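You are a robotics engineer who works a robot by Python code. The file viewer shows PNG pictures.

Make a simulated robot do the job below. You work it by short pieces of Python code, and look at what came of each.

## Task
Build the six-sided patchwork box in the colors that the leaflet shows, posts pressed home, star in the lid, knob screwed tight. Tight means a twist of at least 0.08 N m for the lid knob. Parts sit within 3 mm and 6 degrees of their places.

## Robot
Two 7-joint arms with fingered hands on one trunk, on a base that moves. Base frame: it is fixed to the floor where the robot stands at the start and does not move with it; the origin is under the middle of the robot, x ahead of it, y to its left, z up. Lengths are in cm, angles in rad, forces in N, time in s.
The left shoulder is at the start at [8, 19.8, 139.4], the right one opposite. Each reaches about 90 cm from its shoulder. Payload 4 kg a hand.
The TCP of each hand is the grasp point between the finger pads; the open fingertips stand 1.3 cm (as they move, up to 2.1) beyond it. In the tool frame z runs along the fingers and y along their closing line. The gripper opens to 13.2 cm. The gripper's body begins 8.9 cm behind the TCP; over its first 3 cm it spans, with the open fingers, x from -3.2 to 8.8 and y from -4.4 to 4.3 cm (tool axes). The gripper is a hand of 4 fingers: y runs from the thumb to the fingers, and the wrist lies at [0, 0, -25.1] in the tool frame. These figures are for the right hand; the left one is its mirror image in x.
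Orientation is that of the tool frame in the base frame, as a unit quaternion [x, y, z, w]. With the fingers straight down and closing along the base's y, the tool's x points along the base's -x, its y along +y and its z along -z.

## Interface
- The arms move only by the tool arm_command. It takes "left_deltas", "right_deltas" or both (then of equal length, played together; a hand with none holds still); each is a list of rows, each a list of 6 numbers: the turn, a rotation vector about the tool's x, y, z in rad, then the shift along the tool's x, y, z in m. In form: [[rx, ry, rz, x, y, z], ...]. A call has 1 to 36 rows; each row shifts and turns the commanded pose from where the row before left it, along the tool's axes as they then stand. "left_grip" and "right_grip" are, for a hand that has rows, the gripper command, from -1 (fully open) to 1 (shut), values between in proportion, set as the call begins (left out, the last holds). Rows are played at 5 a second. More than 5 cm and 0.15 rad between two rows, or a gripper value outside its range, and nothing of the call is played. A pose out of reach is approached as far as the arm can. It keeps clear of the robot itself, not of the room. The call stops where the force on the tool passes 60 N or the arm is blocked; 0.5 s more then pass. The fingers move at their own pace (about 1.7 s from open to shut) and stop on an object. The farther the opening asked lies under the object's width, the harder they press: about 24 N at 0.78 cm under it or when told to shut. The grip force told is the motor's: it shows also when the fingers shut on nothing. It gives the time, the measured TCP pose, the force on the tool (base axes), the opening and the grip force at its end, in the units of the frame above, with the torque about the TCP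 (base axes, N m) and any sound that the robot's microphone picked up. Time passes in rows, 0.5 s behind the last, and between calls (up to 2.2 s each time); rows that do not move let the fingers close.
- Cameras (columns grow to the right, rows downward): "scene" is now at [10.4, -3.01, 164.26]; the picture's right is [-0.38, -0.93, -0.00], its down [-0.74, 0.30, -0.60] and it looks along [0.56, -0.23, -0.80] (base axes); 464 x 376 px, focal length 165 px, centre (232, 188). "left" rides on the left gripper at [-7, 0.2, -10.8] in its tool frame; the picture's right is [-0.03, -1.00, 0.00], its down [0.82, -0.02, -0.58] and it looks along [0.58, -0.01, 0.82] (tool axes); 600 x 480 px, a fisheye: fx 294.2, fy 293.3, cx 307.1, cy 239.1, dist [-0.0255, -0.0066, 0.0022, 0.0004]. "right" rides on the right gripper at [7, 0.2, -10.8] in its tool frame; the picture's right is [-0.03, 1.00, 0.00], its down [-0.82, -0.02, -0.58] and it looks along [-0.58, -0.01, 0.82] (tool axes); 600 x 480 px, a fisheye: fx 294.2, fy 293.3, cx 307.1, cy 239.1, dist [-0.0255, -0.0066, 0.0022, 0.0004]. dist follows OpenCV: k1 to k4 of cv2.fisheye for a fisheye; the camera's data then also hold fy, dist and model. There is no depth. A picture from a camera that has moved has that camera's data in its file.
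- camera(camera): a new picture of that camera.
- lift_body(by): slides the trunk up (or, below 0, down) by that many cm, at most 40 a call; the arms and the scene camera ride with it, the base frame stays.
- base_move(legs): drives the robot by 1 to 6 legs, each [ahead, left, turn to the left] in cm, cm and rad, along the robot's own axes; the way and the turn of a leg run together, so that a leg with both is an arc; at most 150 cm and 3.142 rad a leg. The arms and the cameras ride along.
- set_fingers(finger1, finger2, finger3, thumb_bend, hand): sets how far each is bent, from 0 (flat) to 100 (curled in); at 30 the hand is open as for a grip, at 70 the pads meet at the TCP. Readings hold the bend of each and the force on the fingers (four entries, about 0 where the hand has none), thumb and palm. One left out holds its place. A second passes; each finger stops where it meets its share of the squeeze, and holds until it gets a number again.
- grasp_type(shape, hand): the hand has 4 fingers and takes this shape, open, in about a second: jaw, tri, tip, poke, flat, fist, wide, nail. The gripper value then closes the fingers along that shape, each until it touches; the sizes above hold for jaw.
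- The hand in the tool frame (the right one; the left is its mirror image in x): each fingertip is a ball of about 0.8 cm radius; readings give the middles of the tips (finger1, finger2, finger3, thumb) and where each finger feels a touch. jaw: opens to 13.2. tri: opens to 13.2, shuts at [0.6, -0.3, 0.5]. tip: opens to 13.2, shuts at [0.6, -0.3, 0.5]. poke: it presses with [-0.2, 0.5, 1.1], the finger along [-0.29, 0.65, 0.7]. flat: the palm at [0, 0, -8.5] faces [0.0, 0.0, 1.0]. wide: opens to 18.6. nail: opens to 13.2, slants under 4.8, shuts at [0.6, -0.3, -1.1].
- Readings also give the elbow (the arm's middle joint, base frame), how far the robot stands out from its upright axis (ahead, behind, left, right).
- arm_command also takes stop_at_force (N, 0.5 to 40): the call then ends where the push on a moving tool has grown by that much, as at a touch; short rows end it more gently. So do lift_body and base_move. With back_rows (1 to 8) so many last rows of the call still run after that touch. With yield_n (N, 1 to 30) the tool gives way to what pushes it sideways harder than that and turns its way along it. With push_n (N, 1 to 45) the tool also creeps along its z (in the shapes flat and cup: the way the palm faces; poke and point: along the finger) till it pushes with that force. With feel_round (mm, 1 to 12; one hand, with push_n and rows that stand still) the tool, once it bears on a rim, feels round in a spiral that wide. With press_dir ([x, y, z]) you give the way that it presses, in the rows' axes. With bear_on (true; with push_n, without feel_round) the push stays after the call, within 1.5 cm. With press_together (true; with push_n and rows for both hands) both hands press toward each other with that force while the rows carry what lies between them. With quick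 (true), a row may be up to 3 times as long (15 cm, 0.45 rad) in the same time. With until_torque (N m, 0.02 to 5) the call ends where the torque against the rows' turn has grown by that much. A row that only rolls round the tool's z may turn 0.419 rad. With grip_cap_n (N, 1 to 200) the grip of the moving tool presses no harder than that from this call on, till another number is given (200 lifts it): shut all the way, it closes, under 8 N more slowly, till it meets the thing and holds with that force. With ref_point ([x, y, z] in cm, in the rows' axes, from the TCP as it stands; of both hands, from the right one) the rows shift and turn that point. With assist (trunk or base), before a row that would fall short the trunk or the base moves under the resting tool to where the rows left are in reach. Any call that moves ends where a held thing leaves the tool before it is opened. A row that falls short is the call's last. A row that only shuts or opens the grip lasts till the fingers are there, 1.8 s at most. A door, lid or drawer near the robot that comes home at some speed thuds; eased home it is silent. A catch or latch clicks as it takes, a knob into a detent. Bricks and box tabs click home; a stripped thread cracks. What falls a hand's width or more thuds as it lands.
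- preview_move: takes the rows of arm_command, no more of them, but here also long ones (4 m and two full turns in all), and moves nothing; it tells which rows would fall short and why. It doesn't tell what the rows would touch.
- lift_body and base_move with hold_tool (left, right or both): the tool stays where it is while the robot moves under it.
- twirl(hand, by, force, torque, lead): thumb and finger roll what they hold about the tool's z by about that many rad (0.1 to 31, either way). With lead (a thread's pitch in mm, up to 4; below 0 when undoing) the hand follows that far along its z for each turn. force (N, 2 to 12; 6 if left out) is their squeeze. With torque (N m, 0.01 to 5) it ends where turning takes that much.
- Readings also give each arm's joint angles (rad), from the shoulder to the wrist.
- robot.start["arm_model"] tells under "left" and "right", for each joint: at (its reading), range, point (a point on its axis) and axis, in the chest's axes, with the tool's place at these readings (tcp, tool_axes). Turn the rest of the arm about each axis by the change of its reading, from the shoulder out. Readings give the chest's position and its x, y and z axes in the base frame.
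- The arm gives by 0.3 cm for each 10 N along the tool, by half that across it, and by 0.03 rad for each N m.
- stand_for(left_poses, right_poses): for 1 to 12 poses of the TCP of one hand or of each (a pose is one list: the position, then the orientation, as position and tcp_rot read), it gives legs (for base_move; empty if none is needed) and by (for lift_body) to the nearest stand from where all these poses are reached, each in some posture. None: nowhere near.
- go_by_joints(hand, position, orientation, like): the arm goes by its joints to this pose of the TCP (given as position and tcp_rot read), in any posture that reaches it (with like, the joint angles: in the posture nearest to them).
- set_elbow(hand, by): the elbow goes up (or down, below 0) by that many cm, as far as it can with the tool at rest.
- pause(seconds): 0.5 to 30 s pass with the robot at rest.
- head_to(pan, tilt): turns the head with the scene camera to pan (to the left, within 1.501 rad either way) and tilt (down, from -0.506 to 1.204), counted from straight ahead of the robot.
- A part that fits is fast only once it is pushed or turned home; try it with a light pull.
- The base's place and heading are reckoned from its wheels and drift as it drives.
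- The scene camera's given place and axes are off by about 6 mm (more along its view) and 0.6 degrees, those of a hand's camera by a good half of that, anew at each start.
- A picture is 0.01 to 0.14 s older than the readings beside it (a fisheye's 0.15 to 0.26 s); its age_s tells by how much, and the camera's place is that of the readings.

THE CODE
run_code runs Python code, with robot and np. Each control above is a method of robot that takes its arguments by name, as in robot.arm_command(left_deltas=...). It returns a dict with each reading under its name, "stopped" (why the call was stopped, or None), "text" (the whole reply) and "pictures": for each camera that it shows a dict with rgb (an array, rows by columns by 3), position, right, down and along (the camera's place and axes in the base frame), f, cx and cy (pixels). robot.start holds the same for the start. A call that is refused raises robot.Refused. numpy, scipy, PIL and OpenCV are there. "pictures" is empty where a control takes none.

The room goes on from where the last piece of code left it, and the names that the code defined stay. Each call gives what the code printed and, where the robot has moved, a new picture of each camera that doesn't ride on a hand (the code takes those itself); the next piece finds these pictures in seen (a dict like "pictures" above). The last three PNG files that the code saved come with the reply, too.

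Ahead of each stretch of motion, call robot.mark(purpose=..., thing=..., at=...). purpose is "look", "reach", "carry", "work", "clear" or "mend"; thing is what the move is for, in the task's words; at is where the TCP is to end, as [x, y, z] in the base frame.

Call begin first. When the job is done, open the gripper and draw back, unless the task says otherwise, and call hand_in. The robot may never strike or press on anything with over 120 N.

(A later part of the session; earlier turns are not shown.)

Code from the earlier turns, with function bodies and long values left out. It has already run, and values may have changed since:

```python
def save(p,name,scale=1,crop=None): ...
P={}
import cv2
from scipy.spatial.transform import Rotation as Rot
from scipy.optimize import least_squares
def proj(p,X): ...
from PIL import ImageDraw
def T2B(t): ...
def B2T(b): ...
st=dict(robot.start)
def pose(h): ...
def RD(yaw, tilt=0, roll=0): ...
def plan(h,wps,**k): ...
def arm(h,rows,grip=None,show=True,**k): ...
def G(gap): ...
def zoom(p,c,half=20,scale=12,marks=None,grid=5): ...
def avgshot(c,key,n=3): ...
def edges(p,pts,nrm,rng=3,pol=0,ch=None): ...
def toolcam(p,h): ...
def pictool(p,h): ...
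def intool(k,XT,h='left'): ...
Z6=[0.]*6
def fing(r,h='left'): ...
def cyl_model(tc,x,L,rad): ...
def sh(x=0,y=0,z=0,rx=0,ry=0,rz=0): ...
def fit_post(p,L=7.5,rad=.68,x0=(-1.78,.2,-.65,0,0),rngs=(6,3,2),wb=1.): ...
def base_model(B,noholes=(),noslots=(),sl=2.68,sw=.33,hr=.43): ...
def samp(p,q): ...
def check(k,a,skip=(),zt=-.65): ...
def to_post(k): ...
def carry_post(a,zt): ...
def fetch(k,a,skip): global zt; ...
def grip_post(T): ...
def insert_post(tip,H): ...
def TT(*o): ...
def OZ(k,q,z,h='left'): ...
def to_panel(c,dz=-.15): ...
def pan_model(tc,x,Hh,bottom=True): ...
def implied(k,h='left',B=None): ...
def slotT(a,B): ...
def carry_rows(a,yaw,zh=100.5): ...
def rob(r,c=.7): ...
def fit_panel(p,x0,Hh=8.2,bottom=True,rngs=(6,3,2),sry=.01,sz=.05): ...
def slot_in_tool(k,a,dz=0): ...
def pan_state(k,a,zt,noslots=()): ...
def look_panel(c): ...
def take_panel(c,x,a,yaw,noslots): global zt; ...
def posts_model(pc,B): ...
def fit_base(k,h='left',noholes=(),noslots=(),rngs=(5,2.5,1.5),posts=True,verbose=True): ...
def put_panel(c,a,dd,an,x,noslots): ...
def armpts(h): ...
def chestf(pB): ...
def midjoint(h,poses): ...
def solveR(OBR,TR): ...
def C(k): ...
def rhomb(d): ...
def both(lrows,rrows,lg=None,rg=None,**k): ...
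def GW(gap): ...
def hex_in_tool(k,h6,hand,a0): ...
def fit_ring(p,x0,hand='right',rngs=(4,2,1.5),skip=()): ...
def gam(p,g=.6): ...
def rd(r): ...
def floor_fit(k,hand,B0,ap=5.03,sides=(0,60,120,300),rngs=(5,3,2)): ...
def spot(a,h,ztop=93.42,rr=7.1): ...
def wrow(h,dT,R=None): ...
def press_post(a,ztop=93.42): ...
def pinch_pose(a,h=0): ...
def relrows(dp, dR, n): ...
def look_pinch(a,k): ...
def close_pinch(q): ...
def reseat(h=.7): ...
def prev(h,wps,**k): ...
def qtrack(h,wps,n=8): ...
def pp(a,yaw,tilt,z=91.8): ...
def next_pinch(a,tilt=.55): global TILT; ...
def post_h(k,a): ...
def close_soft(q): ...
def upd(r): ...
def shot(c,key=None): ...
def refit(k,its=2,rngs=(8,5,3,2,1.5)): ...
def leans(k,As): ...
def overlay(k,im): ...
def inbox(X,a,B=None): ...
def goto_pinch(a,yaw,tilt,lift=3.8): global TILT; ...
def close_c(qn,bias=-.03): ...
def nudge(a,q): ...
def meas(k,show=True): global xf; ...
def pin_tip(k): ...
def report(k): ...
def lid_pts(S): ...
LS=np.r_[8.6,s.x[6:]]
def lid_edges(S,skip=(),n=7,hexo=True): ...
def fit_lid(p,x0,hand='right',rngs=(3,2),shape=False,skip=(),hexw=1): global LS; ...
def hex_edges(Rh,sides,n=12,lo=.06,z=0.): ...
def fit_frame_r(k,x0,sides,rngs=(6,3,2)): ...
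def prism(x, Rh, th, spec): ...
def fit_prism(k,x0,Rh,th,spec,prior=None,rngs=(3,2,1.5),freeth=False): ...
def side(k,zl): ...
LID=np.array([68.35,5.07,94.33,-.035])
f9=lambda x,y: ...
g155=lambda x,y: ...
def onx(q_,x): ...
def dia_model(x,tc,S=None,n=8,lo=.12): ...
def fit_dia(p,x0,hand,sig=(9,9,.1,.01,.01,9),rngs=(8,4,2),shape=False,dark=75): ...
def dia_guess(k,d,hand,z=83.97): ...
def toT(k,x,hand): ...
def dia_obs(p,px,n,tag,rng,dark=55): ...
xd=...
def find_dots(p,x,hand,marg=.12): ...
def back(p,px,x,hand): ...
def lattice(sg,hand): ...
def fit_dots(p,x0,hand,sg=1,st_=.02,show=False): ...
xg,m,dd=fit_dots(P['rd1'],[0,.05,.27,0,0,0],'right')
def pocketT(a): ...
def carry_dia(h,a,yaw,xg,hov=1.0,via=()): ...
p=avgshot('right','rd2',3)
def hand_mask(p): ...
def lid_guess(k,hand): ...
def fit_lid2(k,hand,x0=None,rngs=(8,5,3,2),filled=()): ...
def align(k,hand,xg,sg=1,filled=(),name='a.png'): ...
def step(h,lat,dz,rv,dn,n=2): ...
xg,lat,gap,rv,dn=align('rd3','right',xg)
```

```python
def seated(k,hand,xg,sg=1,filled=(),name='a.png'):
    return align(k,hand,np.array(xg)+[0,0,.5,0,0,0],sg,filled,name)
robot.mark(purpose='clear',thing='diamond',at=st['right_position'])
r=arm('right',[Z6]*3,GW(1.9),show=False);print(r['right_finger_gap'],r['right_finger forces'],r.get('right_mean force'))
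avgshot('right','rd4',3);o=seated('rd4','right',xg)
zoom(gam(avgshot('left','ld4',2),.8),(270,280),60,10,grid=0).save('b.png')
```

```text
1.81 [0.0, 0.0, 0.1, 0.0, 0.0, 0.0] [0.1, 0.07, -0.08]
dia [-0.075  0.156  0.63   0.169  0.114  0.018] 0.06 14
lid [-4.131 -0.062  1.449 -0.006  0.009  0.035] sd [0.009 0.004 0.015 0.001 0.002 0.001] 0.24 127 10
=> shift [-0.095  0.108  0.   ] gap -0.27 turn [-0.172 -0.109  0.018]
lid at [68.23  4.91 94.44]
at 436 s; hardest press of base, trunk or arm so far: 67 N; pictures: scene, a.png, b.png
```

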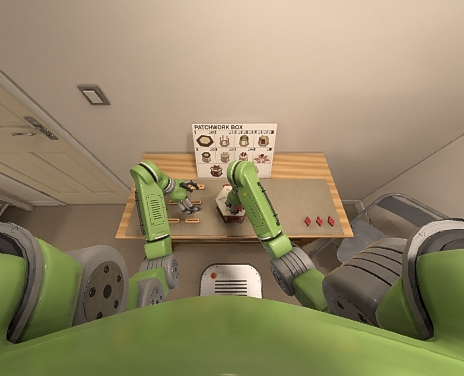

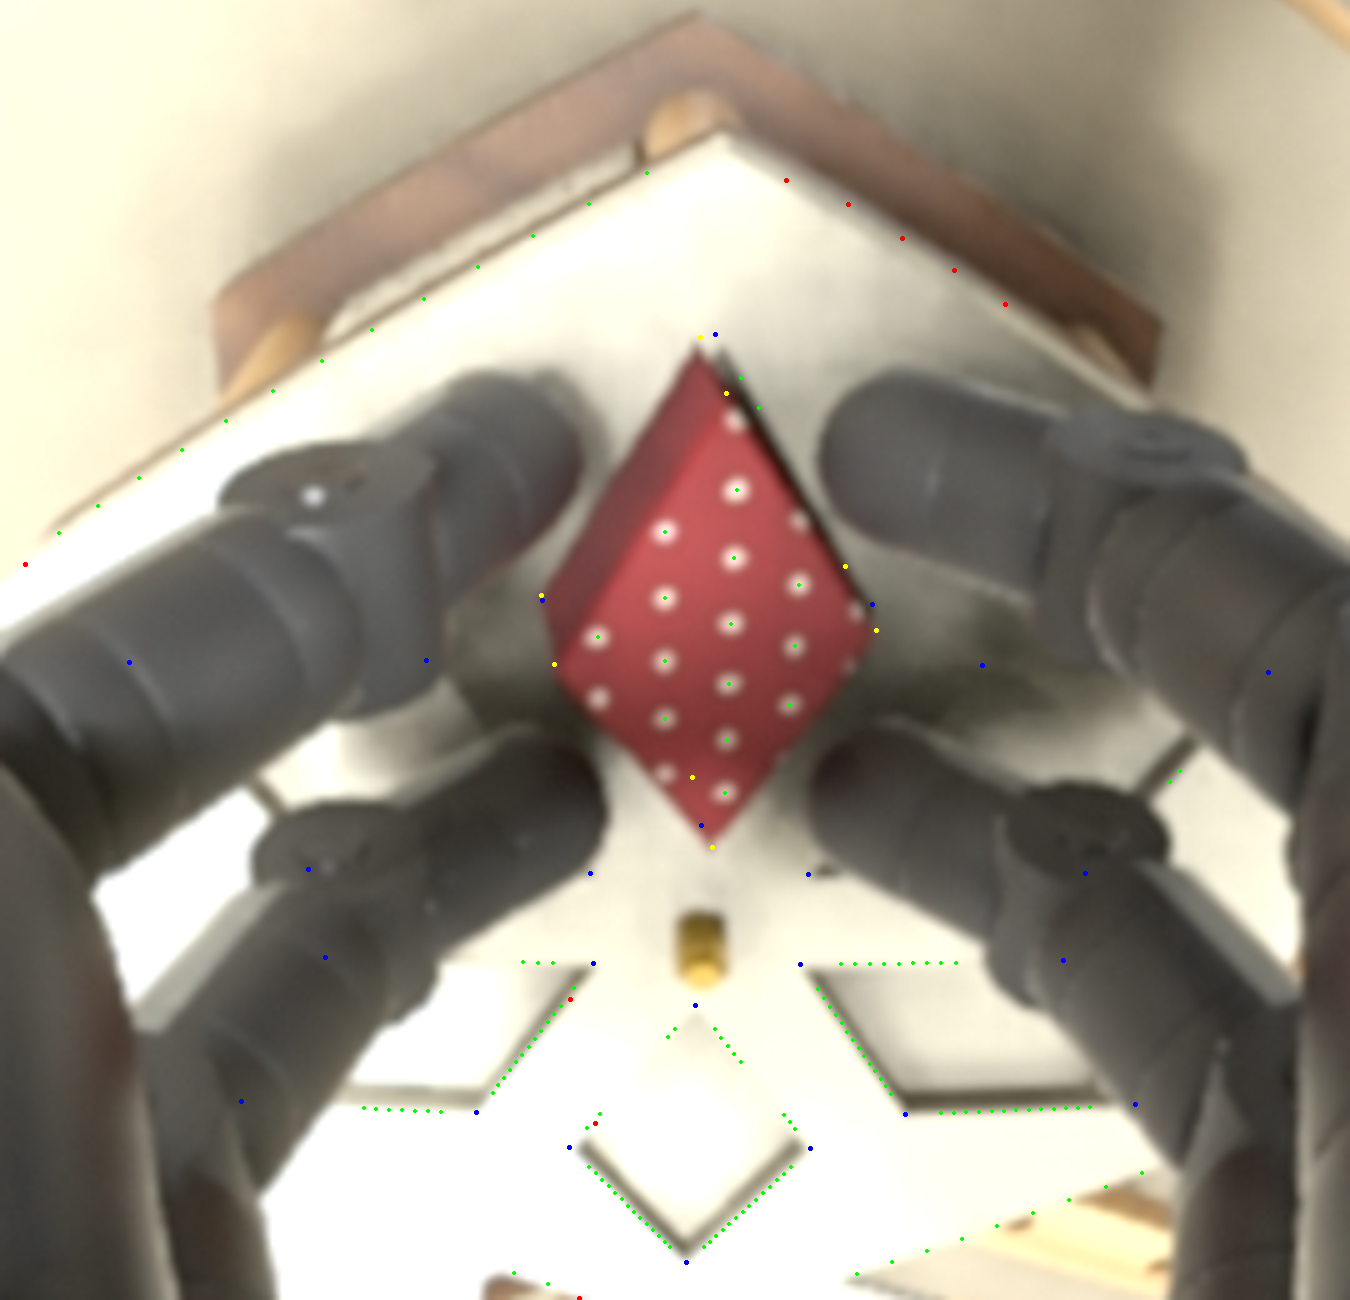

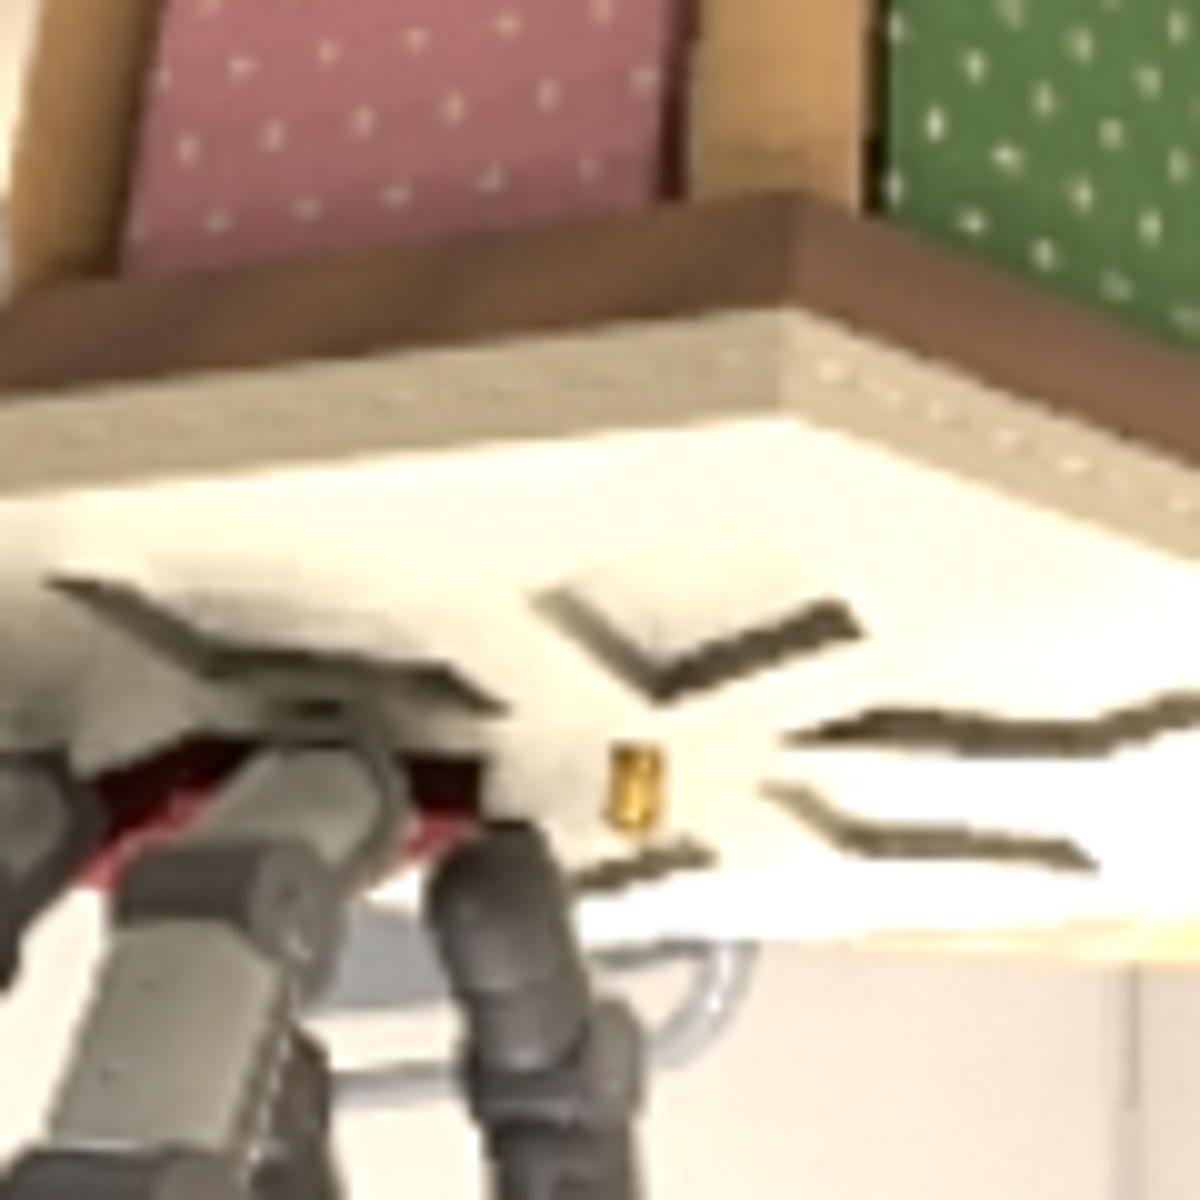

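```python
print(st['right_bend'],st['right_fingertips'])
robot.mark(purpose='mend',thing='diamond',at=st['right_position'])
r=upd(robot.set_fingers(hand='right',thumb_bend=68.5));fing(r,'right');print(r['right_contact_force'])
avgshot('right','rd4',3);o=align('rd4','right',o[0]*[1,1,1,.5,.5,1])
```

```text
[64.0, 64.0, 65.0, 65.0] [[1.85, 1.85, 0.51], [-1.79, 1.66, 0.46], [-1.89, -1.69, 0.45], [1.92, -1.81, 0.53]]
{'finger_gap': 1.48, 'finger_force': 0.0, 'bend': [64.0, 64.0, 65.0, 67.0], 'finger forces': [0.0, 0.0, 0.1, 0.0, 0.1, 0.0], 'fingertips': [[1.85, 1.85, 0.51], [-1.79, 1.66, 0.46], [-1.89, -1.69, 0.45], [1.93, -1.15, 0.48]]}
[-0.7, -0.4, -0.2]
dia [-0.066  0.155  0.619  0.174  0.116  0.019] 0.04 14
lid [-4.113 -0.046  1.434 -0.003  0.009  0.038] sd [0.009 0.005 0.016 0.001 0.002 0.001] 0.27 135 3
=> shift [-0.089  0.14   0.   ] gap -0.28 turn [-0.174 -0.11   0.02 ]
lid at [68.21  4.92 94.45]
at 437 s; hardest press of base, trunk or arm so far: 67 N; pictures: scene, a.png
```

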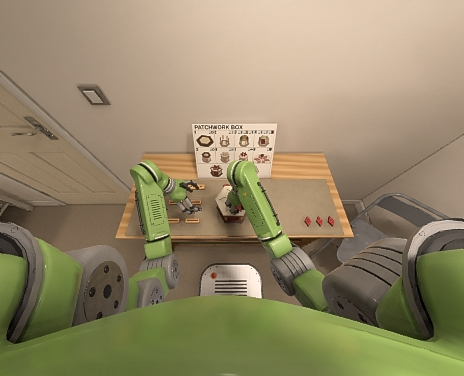

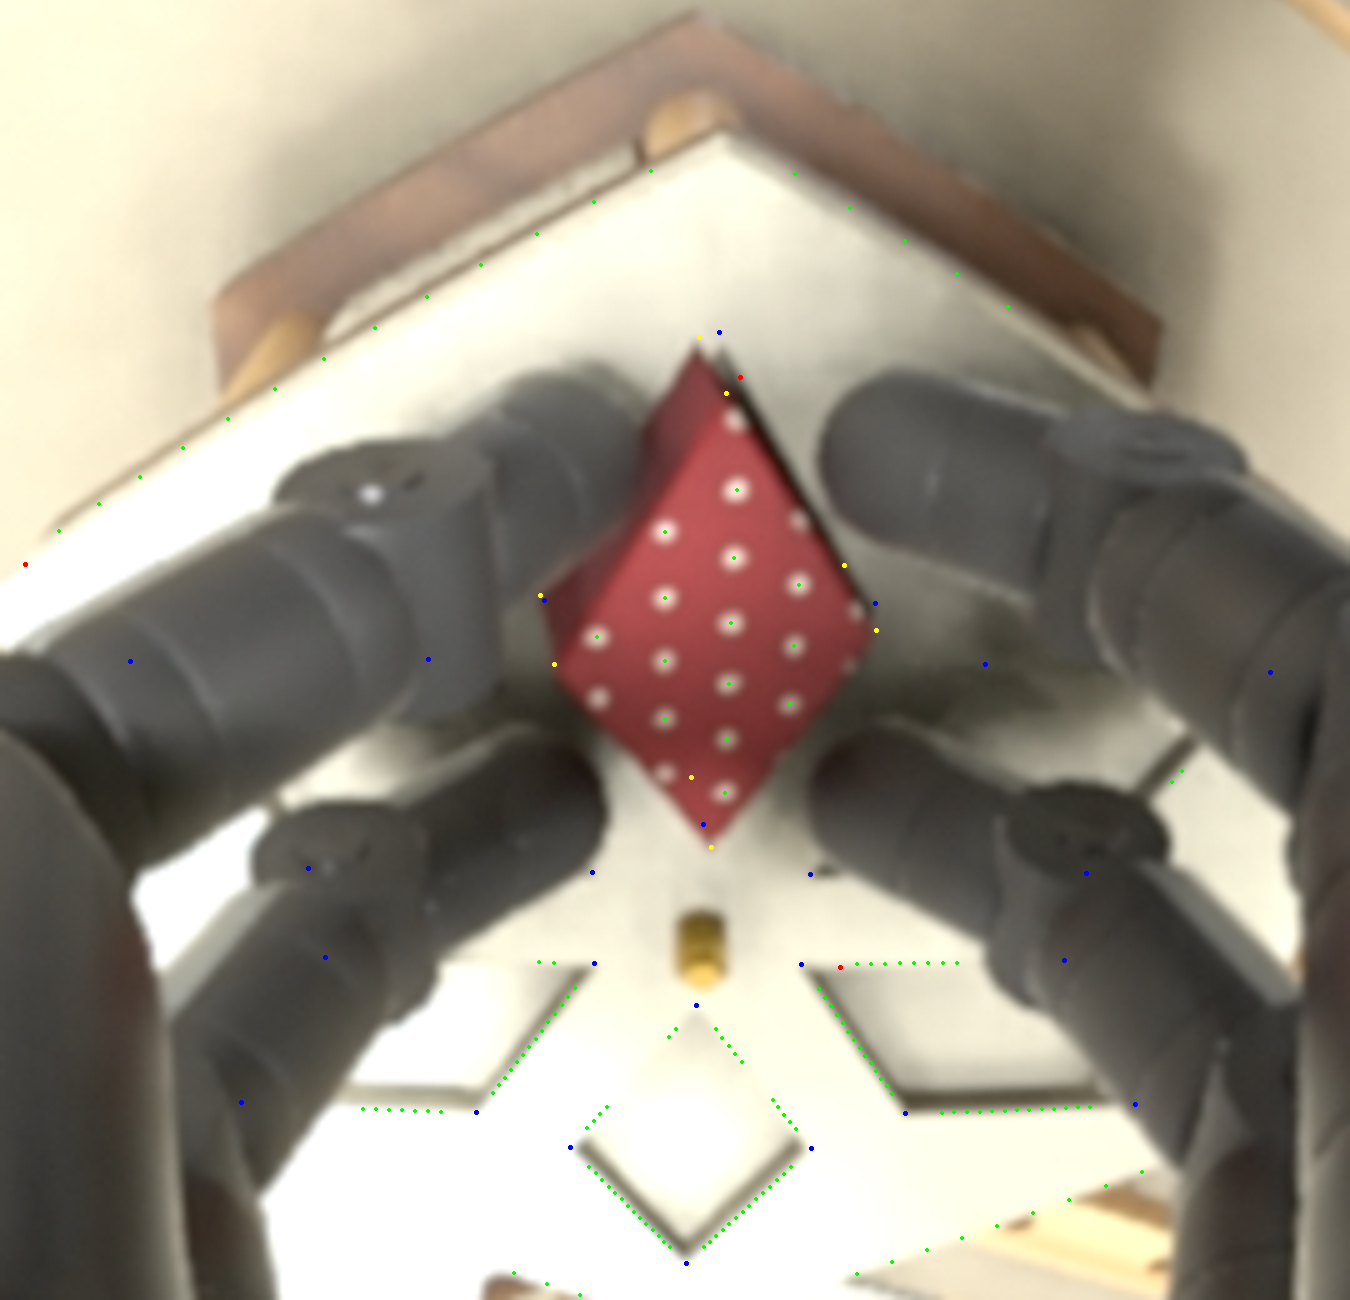

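```python
r=upd(robot.set_fingers(hand='right',thumb_bend=70));fing(r,'right');print(r['right_contact_force'])
avgshot('right','rd4',3);o=align('rd4','right',o[0]*[1,1,1,.5,.5,1]+[0,0,.1,0,0,0])
```

```text
{'finger_gap': 1.15, 'finger_force': 0.0, 'bend': [64.0, 64.0, 65.0, 69.0], 'finger forces': [0.1, 0.0, 0.0, 0.0, 0.1, 0.1], 'fingertips': [[1.85, 1.85, 0.51], [-1.79, 1.66, 0.46], [-1.89, -1.69, 0.45], [1.92, -0.91, 0.48]]}
[-0.3, 0.0, 0.2]
dia [-0.183  0.261  0.752  0.081  0.057  0.047] 0.04 14
lid [-4.114 -0.042  1.438 -0.003  0.008  0.039] sd [0.008 0.005 0.016 0.001 0.002 0.001] 0.24 131 4
=> shift [ 0.09  -0.057 -0.001] gap -0.42 turn [-0.083 -0.051 -0.007]
lid at [68.21  4.92 94.45]
at 438 s; hardest press of base, trunk or arm so far: 67 N; pictures: scene, a.png
```

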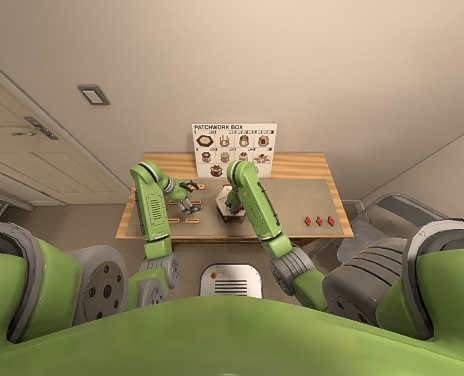

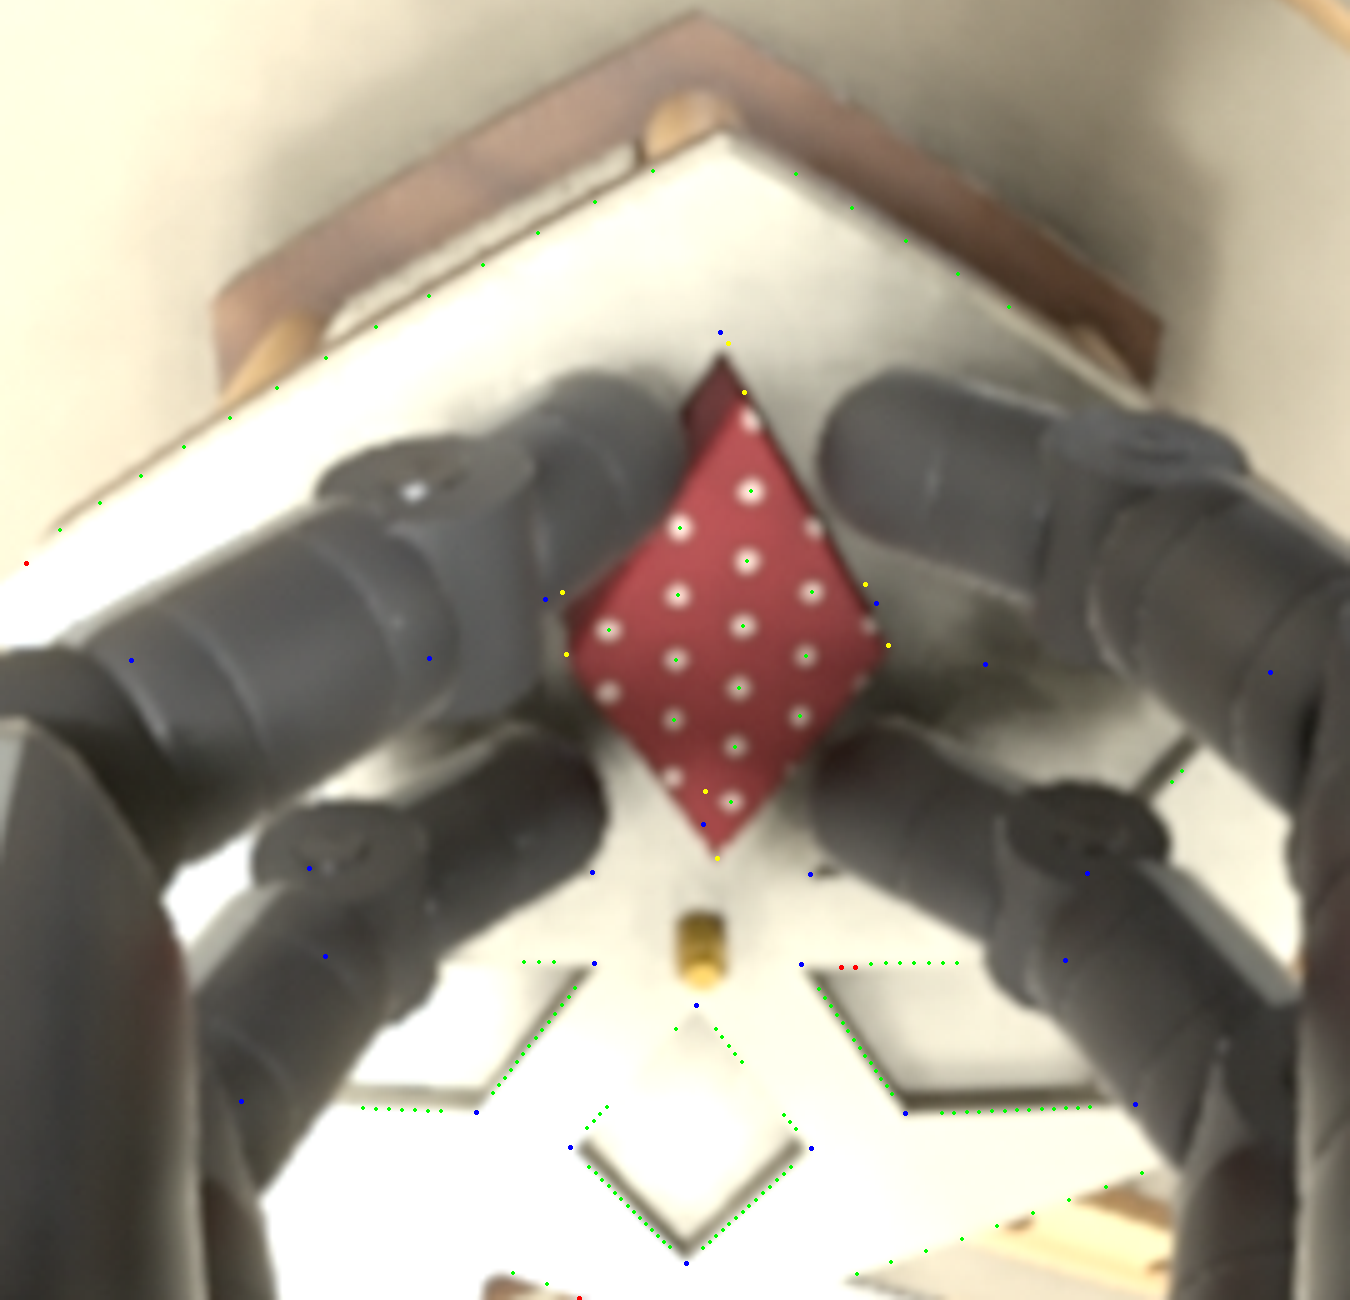

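```python
robot.mark(purpose='clear',thing='diamond',at=(pose('right')[0]+[0,0,1.5]).tolist())
r=arm('right',[Z6,sh(z=-.4),sh(z=-.7),sh(z=-.4)]+[Z6]*2,GW(2.6),show=False);print(r['right_finger_gap'])
avgshot('right','rd4',3);o=align('rd4','right',[-.1,.15,2.35,0,0,.04])
```

```text
2.75
dia [-0.06   0.188  2.327 -0.004  0.01   0.047] 0.07 14
lid [-4.084 -0.046  2.993 -0.001  0.001  0.04 ] sd [0.007 0.005 0.013 0.002 0.002 0.001] 0.2 138 10
=> shift [ 0.047 -0.076  0.   ] gap -0.42 turn [ 0.004 -0.009 -0.007]
lid at [68.29  4.86 94.42]
at 440 s; hardest press of base, trunk or arm so far: 67 N; pictures: scene, a.png
```

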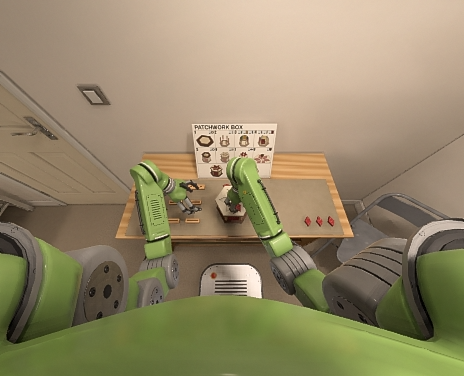

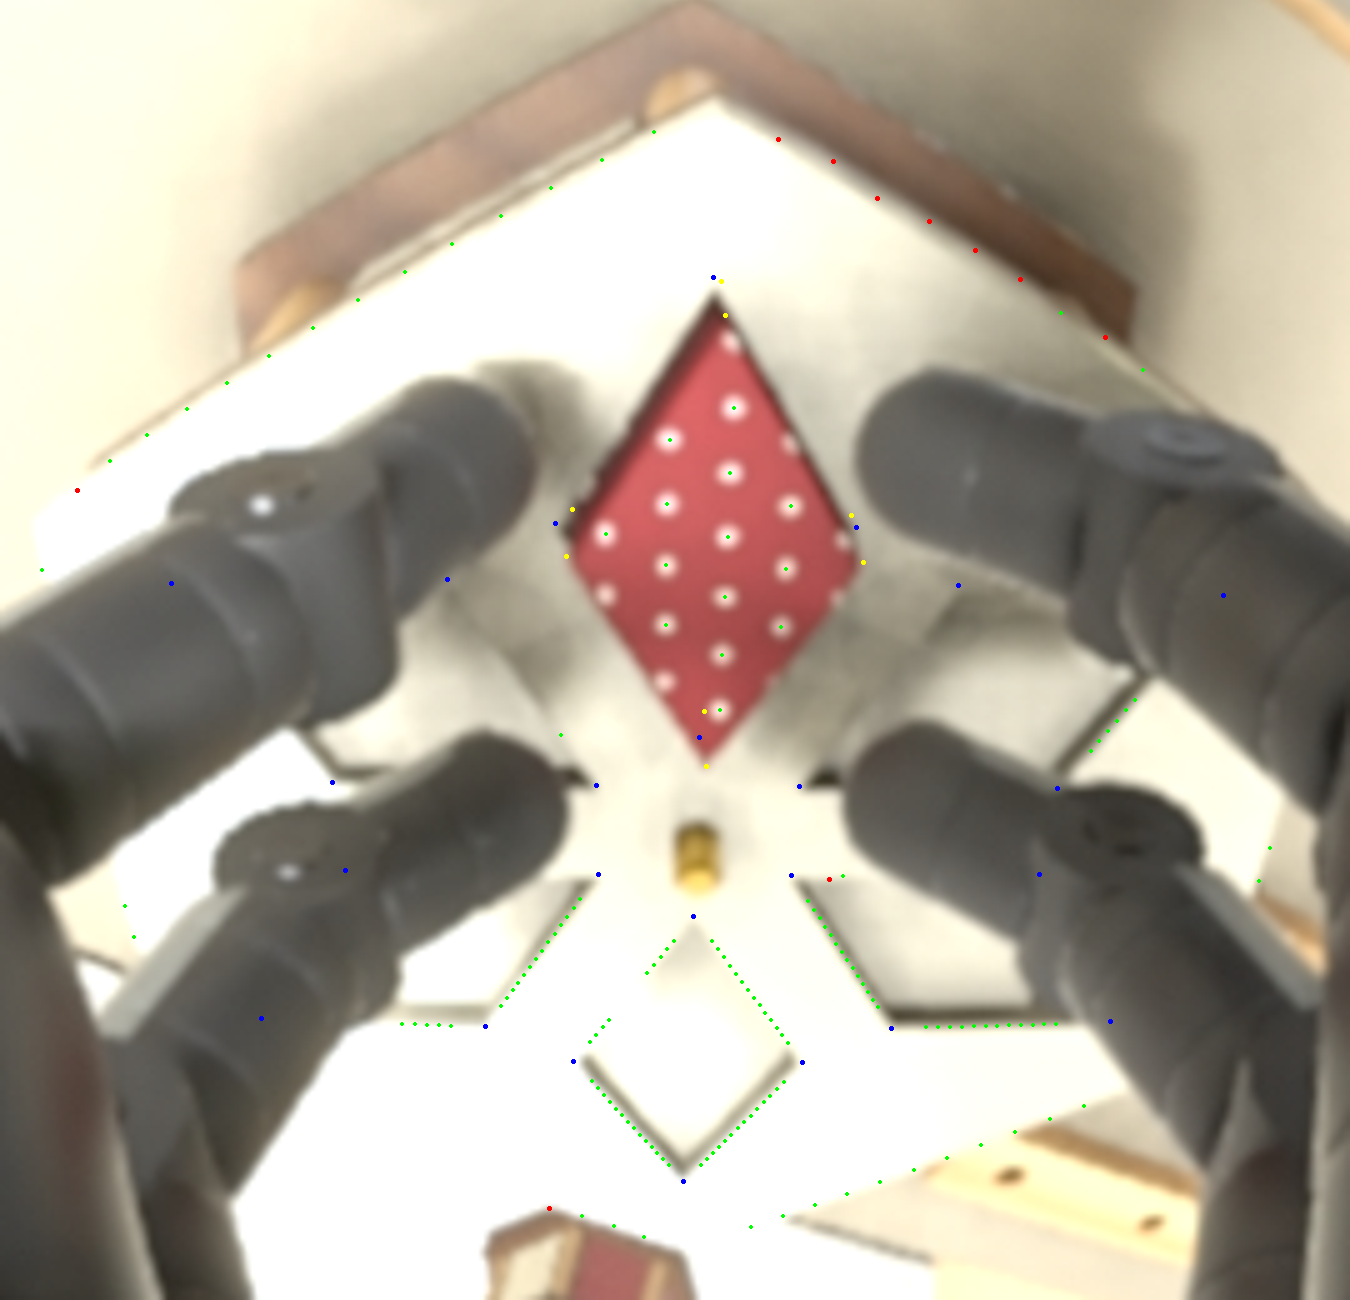

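```python
LID[:3]=[68.28,4.92,94.38]
DI=[None,(60.9,-31.78,-6.6),(61.22,-37.8,-1.5),(61.15,-43.5,3.5)]
def goto_dia(h,d,k,via=None):
    p0,R0=pose(h);p0=B2T(p0);Rd=RD(np.radians(d[2]));g=np.array([d[0],d[1],86.2]);n=(g-p0)[:2]/np.linalg.norm((g-p0)[:2])
    Rm=lambda f:R0@Rot.from_rotvec(Rot.from_matrix(R0.T@Rd).as_rotvec()*f).as_matrix()
    mid=np.r_[LID[:2]+(g[:2]-LID[:2])/np.linalg.norm(g[:2]-LID[:2])*14+[1.5,0],97.8]
    w=[(np.r_[p0[:2]+n*2,max(p0[2],98)],Rm(.05)),(mid,Rm(.45)),(g+[*(-n*1.),2.5],Rd),(g,Rd)]
    mj=midjoint(h,[(T2B(a_),b_) for a_,b_ in w]);print('q2 min',mj[:,3].min().round(2),'err',mj[:,-1].max().round(2));assert mj[:,3].min()>-.66
    robot.mark(purpose='reach',thing='diamond',at=T2B([d[0],d[1],84.5]).tolist())
    rows=plan(h,w,smooth=.5,vmax=3.9)+[Z6]*3
    t=robot.preview_move(**{h+'_deltas':rows})['text'];assert t.startswith('every row'),t
    r=arm(h,rows,(GW if st[h+'_shape']=='wide' else G)(2.6),show=False);print(B2T(r[h+'_position']),r['stopped'],r[h+'_finger_gap'])
    return look_dia(h,d,k)
def look_dia(h,d,k):
    p=avgshot(h,k,3);x,m,px=fit_dia(p,dia_guess(k,d,h,84.03),h,sig=(9,9,.1,.005,.005,9),rngs=(9,5,3,2));print('edges',x.round(3),round(m,2),len(px))
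    c=[]
    for sg in(1,-1):
        y,my,dd=fit_dots(p,x,h,sg,.005);c.append((abs(y[1]-x[1]),sg,y,dd));print(sg,y.round(3),round(my,2),len(dd))
    _,sg,y,dd=min(c,key=lambda t:t[0]);print('sg',sg,toT(k,y,h).round(2))
    zoom(p,proj(toolcam(p,h),y[:3]),60,7,np.vstack([px,dd])).save('a.png');return y,sg
xd,sg=goto_dia('right',DI[1],'rd0')
```

```text
q2 min -0.5 err 0.0
[ 60.821 -31.783  86.04 ] None 2.75
edges [-0.181 -0.094  1.864  0.002 -0.004  0.005] 0.53 30
1 [-0.258 -0.096  2.027  0.002 -0.001  0.001] 0.05 14
-1 [-0.449  0.125  2.046  0.002 -0.004  0.001] 0.05 12
sg 1 [ 61.11 -31.97  84.11  -6.66]
at 444 s; hardest press of base, trunk or arm so far: 67 N; pictures: scene, a.png
```

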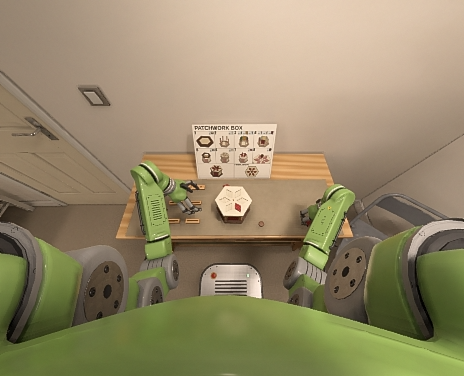

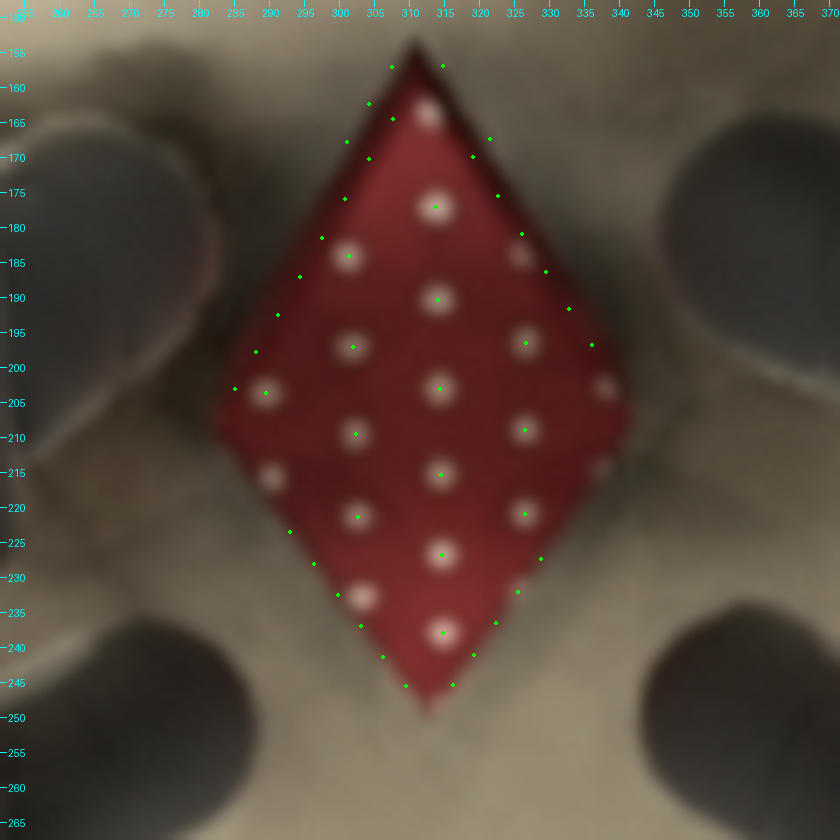

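```python
def pick_dia(h,xd,sg,k,ztop=.47,cap=3):
    dz=xd[2]-ztop;gf=GW if st[h+'_shape']=='wide' else G
    rows=[sh(xd[0]*.7,(xd[1]-.03)*.7,dz*.45,0,0,xd[5]),sh(xd[0]*.3,(xd[1]-.03)*.3,dz*.4),sh(z=dz*.15)]
    r=arm(h,rows,gf(1.9),show=False)
    r=arm(h,[Z6]*5,1,grip_cap_n=cap,show=False)
    for i in range(3):
        if min(np.array(r[h+'_finger forces'])[[0,1,2,4]])>.8: break
        r=upd(robot.pause(seconds=.5))
    fing(r,h);p=avgshot(h,k,2);xg,m,dd=fit_dots(p,[0,.04,ztop,0,0,0],h,sg);print('held',xg.round(3),round(m,2),len(dd),r.get(h+'_mean force'))
    zoom(p,(310,215),65,6,dd).save('b.png');assert min(np.array(r[h+'_finger forces'])[[0,1,2,4]])>.8;return xg
xg=pick_dia('right',xd,sg,'rd1')
assert xg[2]<.62
r=carry_dia('right',30,30,xg,.8)
avgshot('right','rd2',3);xg,lat,gap,rv,dn=align('rd2','right',xg,sg,(210,))
```

```text
{'finger_gap': 0.65, 'finger_force': 3.7, 'bend': [68.0, 68.0, 68.0, 68.0], 'finger forces': [3.0, 3.0, 3.3, 0.0, 2.6, 0.1], 'fingertips': [[1.78, 1.1, 0.64], [-1.87, 1.22, 0.55], [-1.83, -1.21, 0.63], [1.88, -1.12, 0.52]], 'touch': [[1.44, 0.65, 0.54], [-1.51, 0.61, 0.66], [-1.53, -0.61, 0.6], [1.58, -0.58, 0.55]]}
held [ 0.003 -0.     0.487  0.011 -0.003 -0.014] 0.05 14 [-0.27, 0.14, 0.2]
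q2 min -0.54 err 0.0
[71.846  6.914 96.86 ] [2.8, 3.2, 3.4, 0.0, 2.7, 0.0] None
dia [-0.026 -0.008  0.52   0.012 -0.004 -0.015] 0.04 14
lid [ 3.886 -0.161  2.609  0.004 -0.001 -0.018] sd [0.004 0.003 0.016 0.003 0.002 0.001] 0.12 142 5
=> shift [-0.167 -0.064 -0.   ] gap 1.0 turn [-0.008  0.003 -0.002]
lid at [68.29  4.79 94.32]
at 451 s; hardest press of base, trunk or arm so far: 67 N; pictures: scene, b.png, a.png
```

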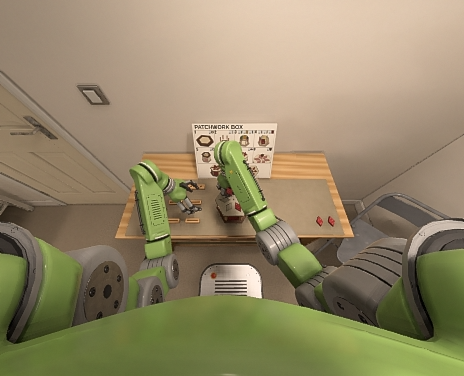

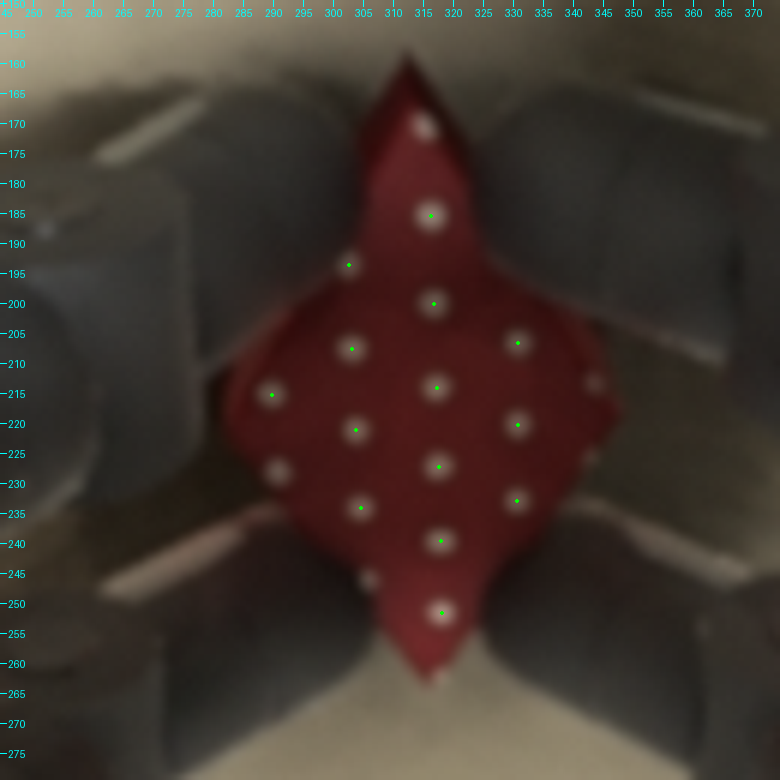

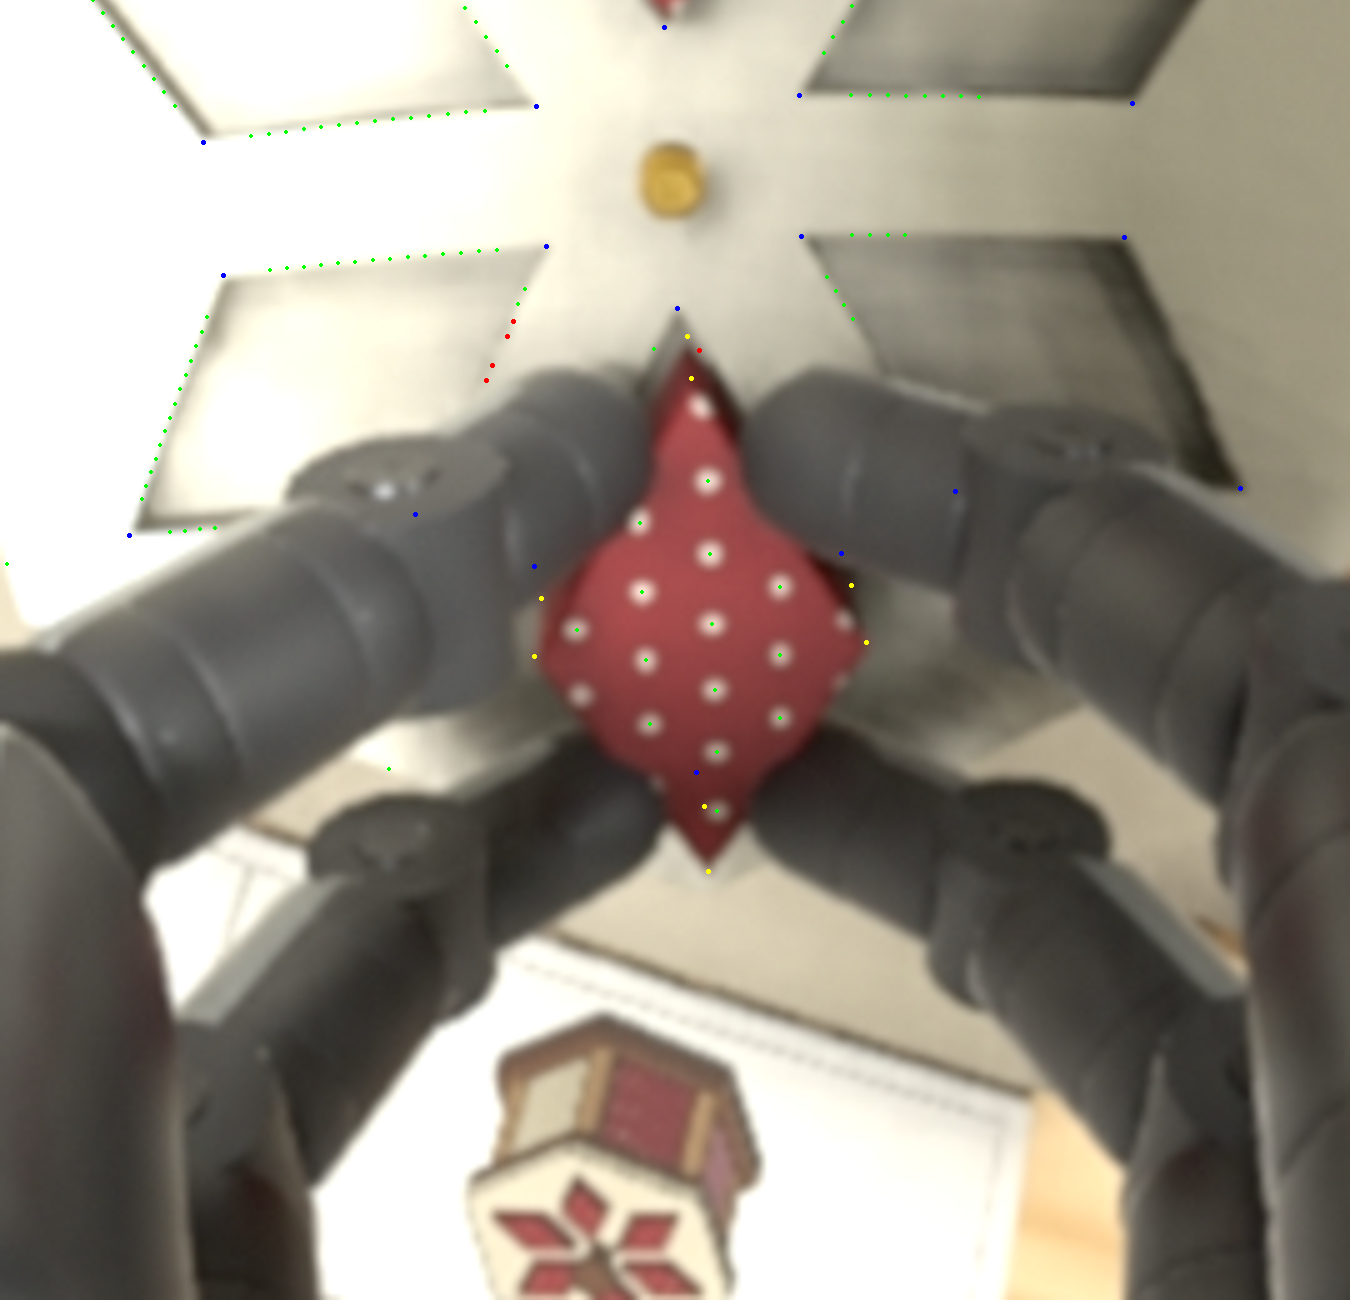

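```python
def err_n(lat,rv): return abs(lat[0])*.5+abs(lat[1])*.866+abs(rv[2])*1.5
def seat_dia(h,xg,sg,lat,gap,rv,dn,filled,k,tol=.065,og=1.7):
    r=step(h,lat,gap-.13,rv,dn)
    for i in range(4):
        avgshot(h,k+'3',3);xg,lat,gap,rv,dn=align(k+'3',h,xg,sg,filled,'c.png');e=err_n(lat,rv);print('   err',round(e,3))
        if e<tol or i==3: break
        r=step(h,lat*.9,max(gap-.13,-.1),rv,dn,1)
    assert e<.09
    dip=min(xg[2]-.32,.2)
    r=arm(h,[sh(*(lat*.5+dn*(gap+dip)*.5)),sh(*(dn*(gap+dip)*.5)),Z6],show=False,stop_at_force=1.5);print('dip',r[h+'_contact_force'],r[h+'_finger forces'],r['stopped'])
    robot.mark(purpose='clear',thing='diamond',at=st[h+'_position'])
    r=arm(h,[Z6]*3,(GW if st[h+'_shape']=='wide' else G)(og),show=False);print(r[h+'_finger_gap'],r[h+'_finger forces'],r.get(h+'_mean force'))
    avgshot(h,k+'4',3);return align(k+'4',h,xg+[0,0,.25,0,0,0],sg,filled,'a.png')
o=seat_dia('right',xg,sg,lat,gap,rv,dn,(210,),'rd')
```

```text
[72.087  6.775 96.04 ] [0.07, -0.08, 0.34] None
dia [-0.021 -0.008  0.513  0.012 -0.003 -0.016] 0.04 14
lid [ 4.05   0.096  1.827  0.007  0.001 -0.018] sd [0.004 0.003 0.017 0.003 0.002 0.001] 0.08 129 2
=> shift [-0.01   0.19   0.001] gap 0.24 turn [-0.005  0.003 -0.002]
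lid at [68.38  5.09 94.38]
   err 0.173
[72.044  6.985 96.07 ] [-0.24, -0.47, 1.11] None
dia [-0.009 -0.015  0.475  0.025 -0.011 -0.011] 0.05 14
lid [ 4.122  0.001  1.707  0.003 -0.001 -0.01 ] sd [0.005 0.003 0.018 0.003 0.002 0.001] 0.15 119 1
=> shift [0.058 0.084 0.   ] gap 0.15 turn [-0.022  0.009  0.002]
lid at [68.41  5.01 94.37]
   err 0.104
[71.992  7.061 96.01 ] [0.27, -0.37, 2.41] None
dia [-0.    -0.021  0.44   0.048 -0.028 -0.009] 0.05 13
lid [ 4.094 -0.066  1.634  0.002  0.    -0.01 ] sd [0.006 0.004 0.019 0.003 0.002 0.001] 0.15 112 2
=> shift [0.04  0.047 0.   ] gap 0.12 turn [-0.046  0.029 -0.001]
lid at [68.41  4.99 94.25]
   err 0.063
dip [-0.6, -0.4, 1.1] [3.1, 3.4, 3.6, 0.0, 3.1, 0.1] stopped in row 3 (right hand): the force on the tool changed by as much as was asked; the commanded pose now lies on the row's line, as far along as the tool got
1.56 [0.2, 0.1, 0.2, 0.0, 0.0, 0.1] [-0.23, -0.29, 1.07]
dia [ 0.103  0.031  0.564  0.151 -0.09  -0.019] 0.04 14
lid [ 4.112 -0.092  1.602  0.003 -0.002 -0.01 ] sd [0.005 0.003 0.018 0.003 0.002 0.001] 0.13 123 1
=> shift [0.022 0.079 0.   ] gap -0.03 turn [-0.148  0.088  0.009]
lid at [68.34  4.9  94.24]
at 457 s; hardest press of base, trunk or arm so far: 67 N; pictures: scene, c.png, a.png
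```

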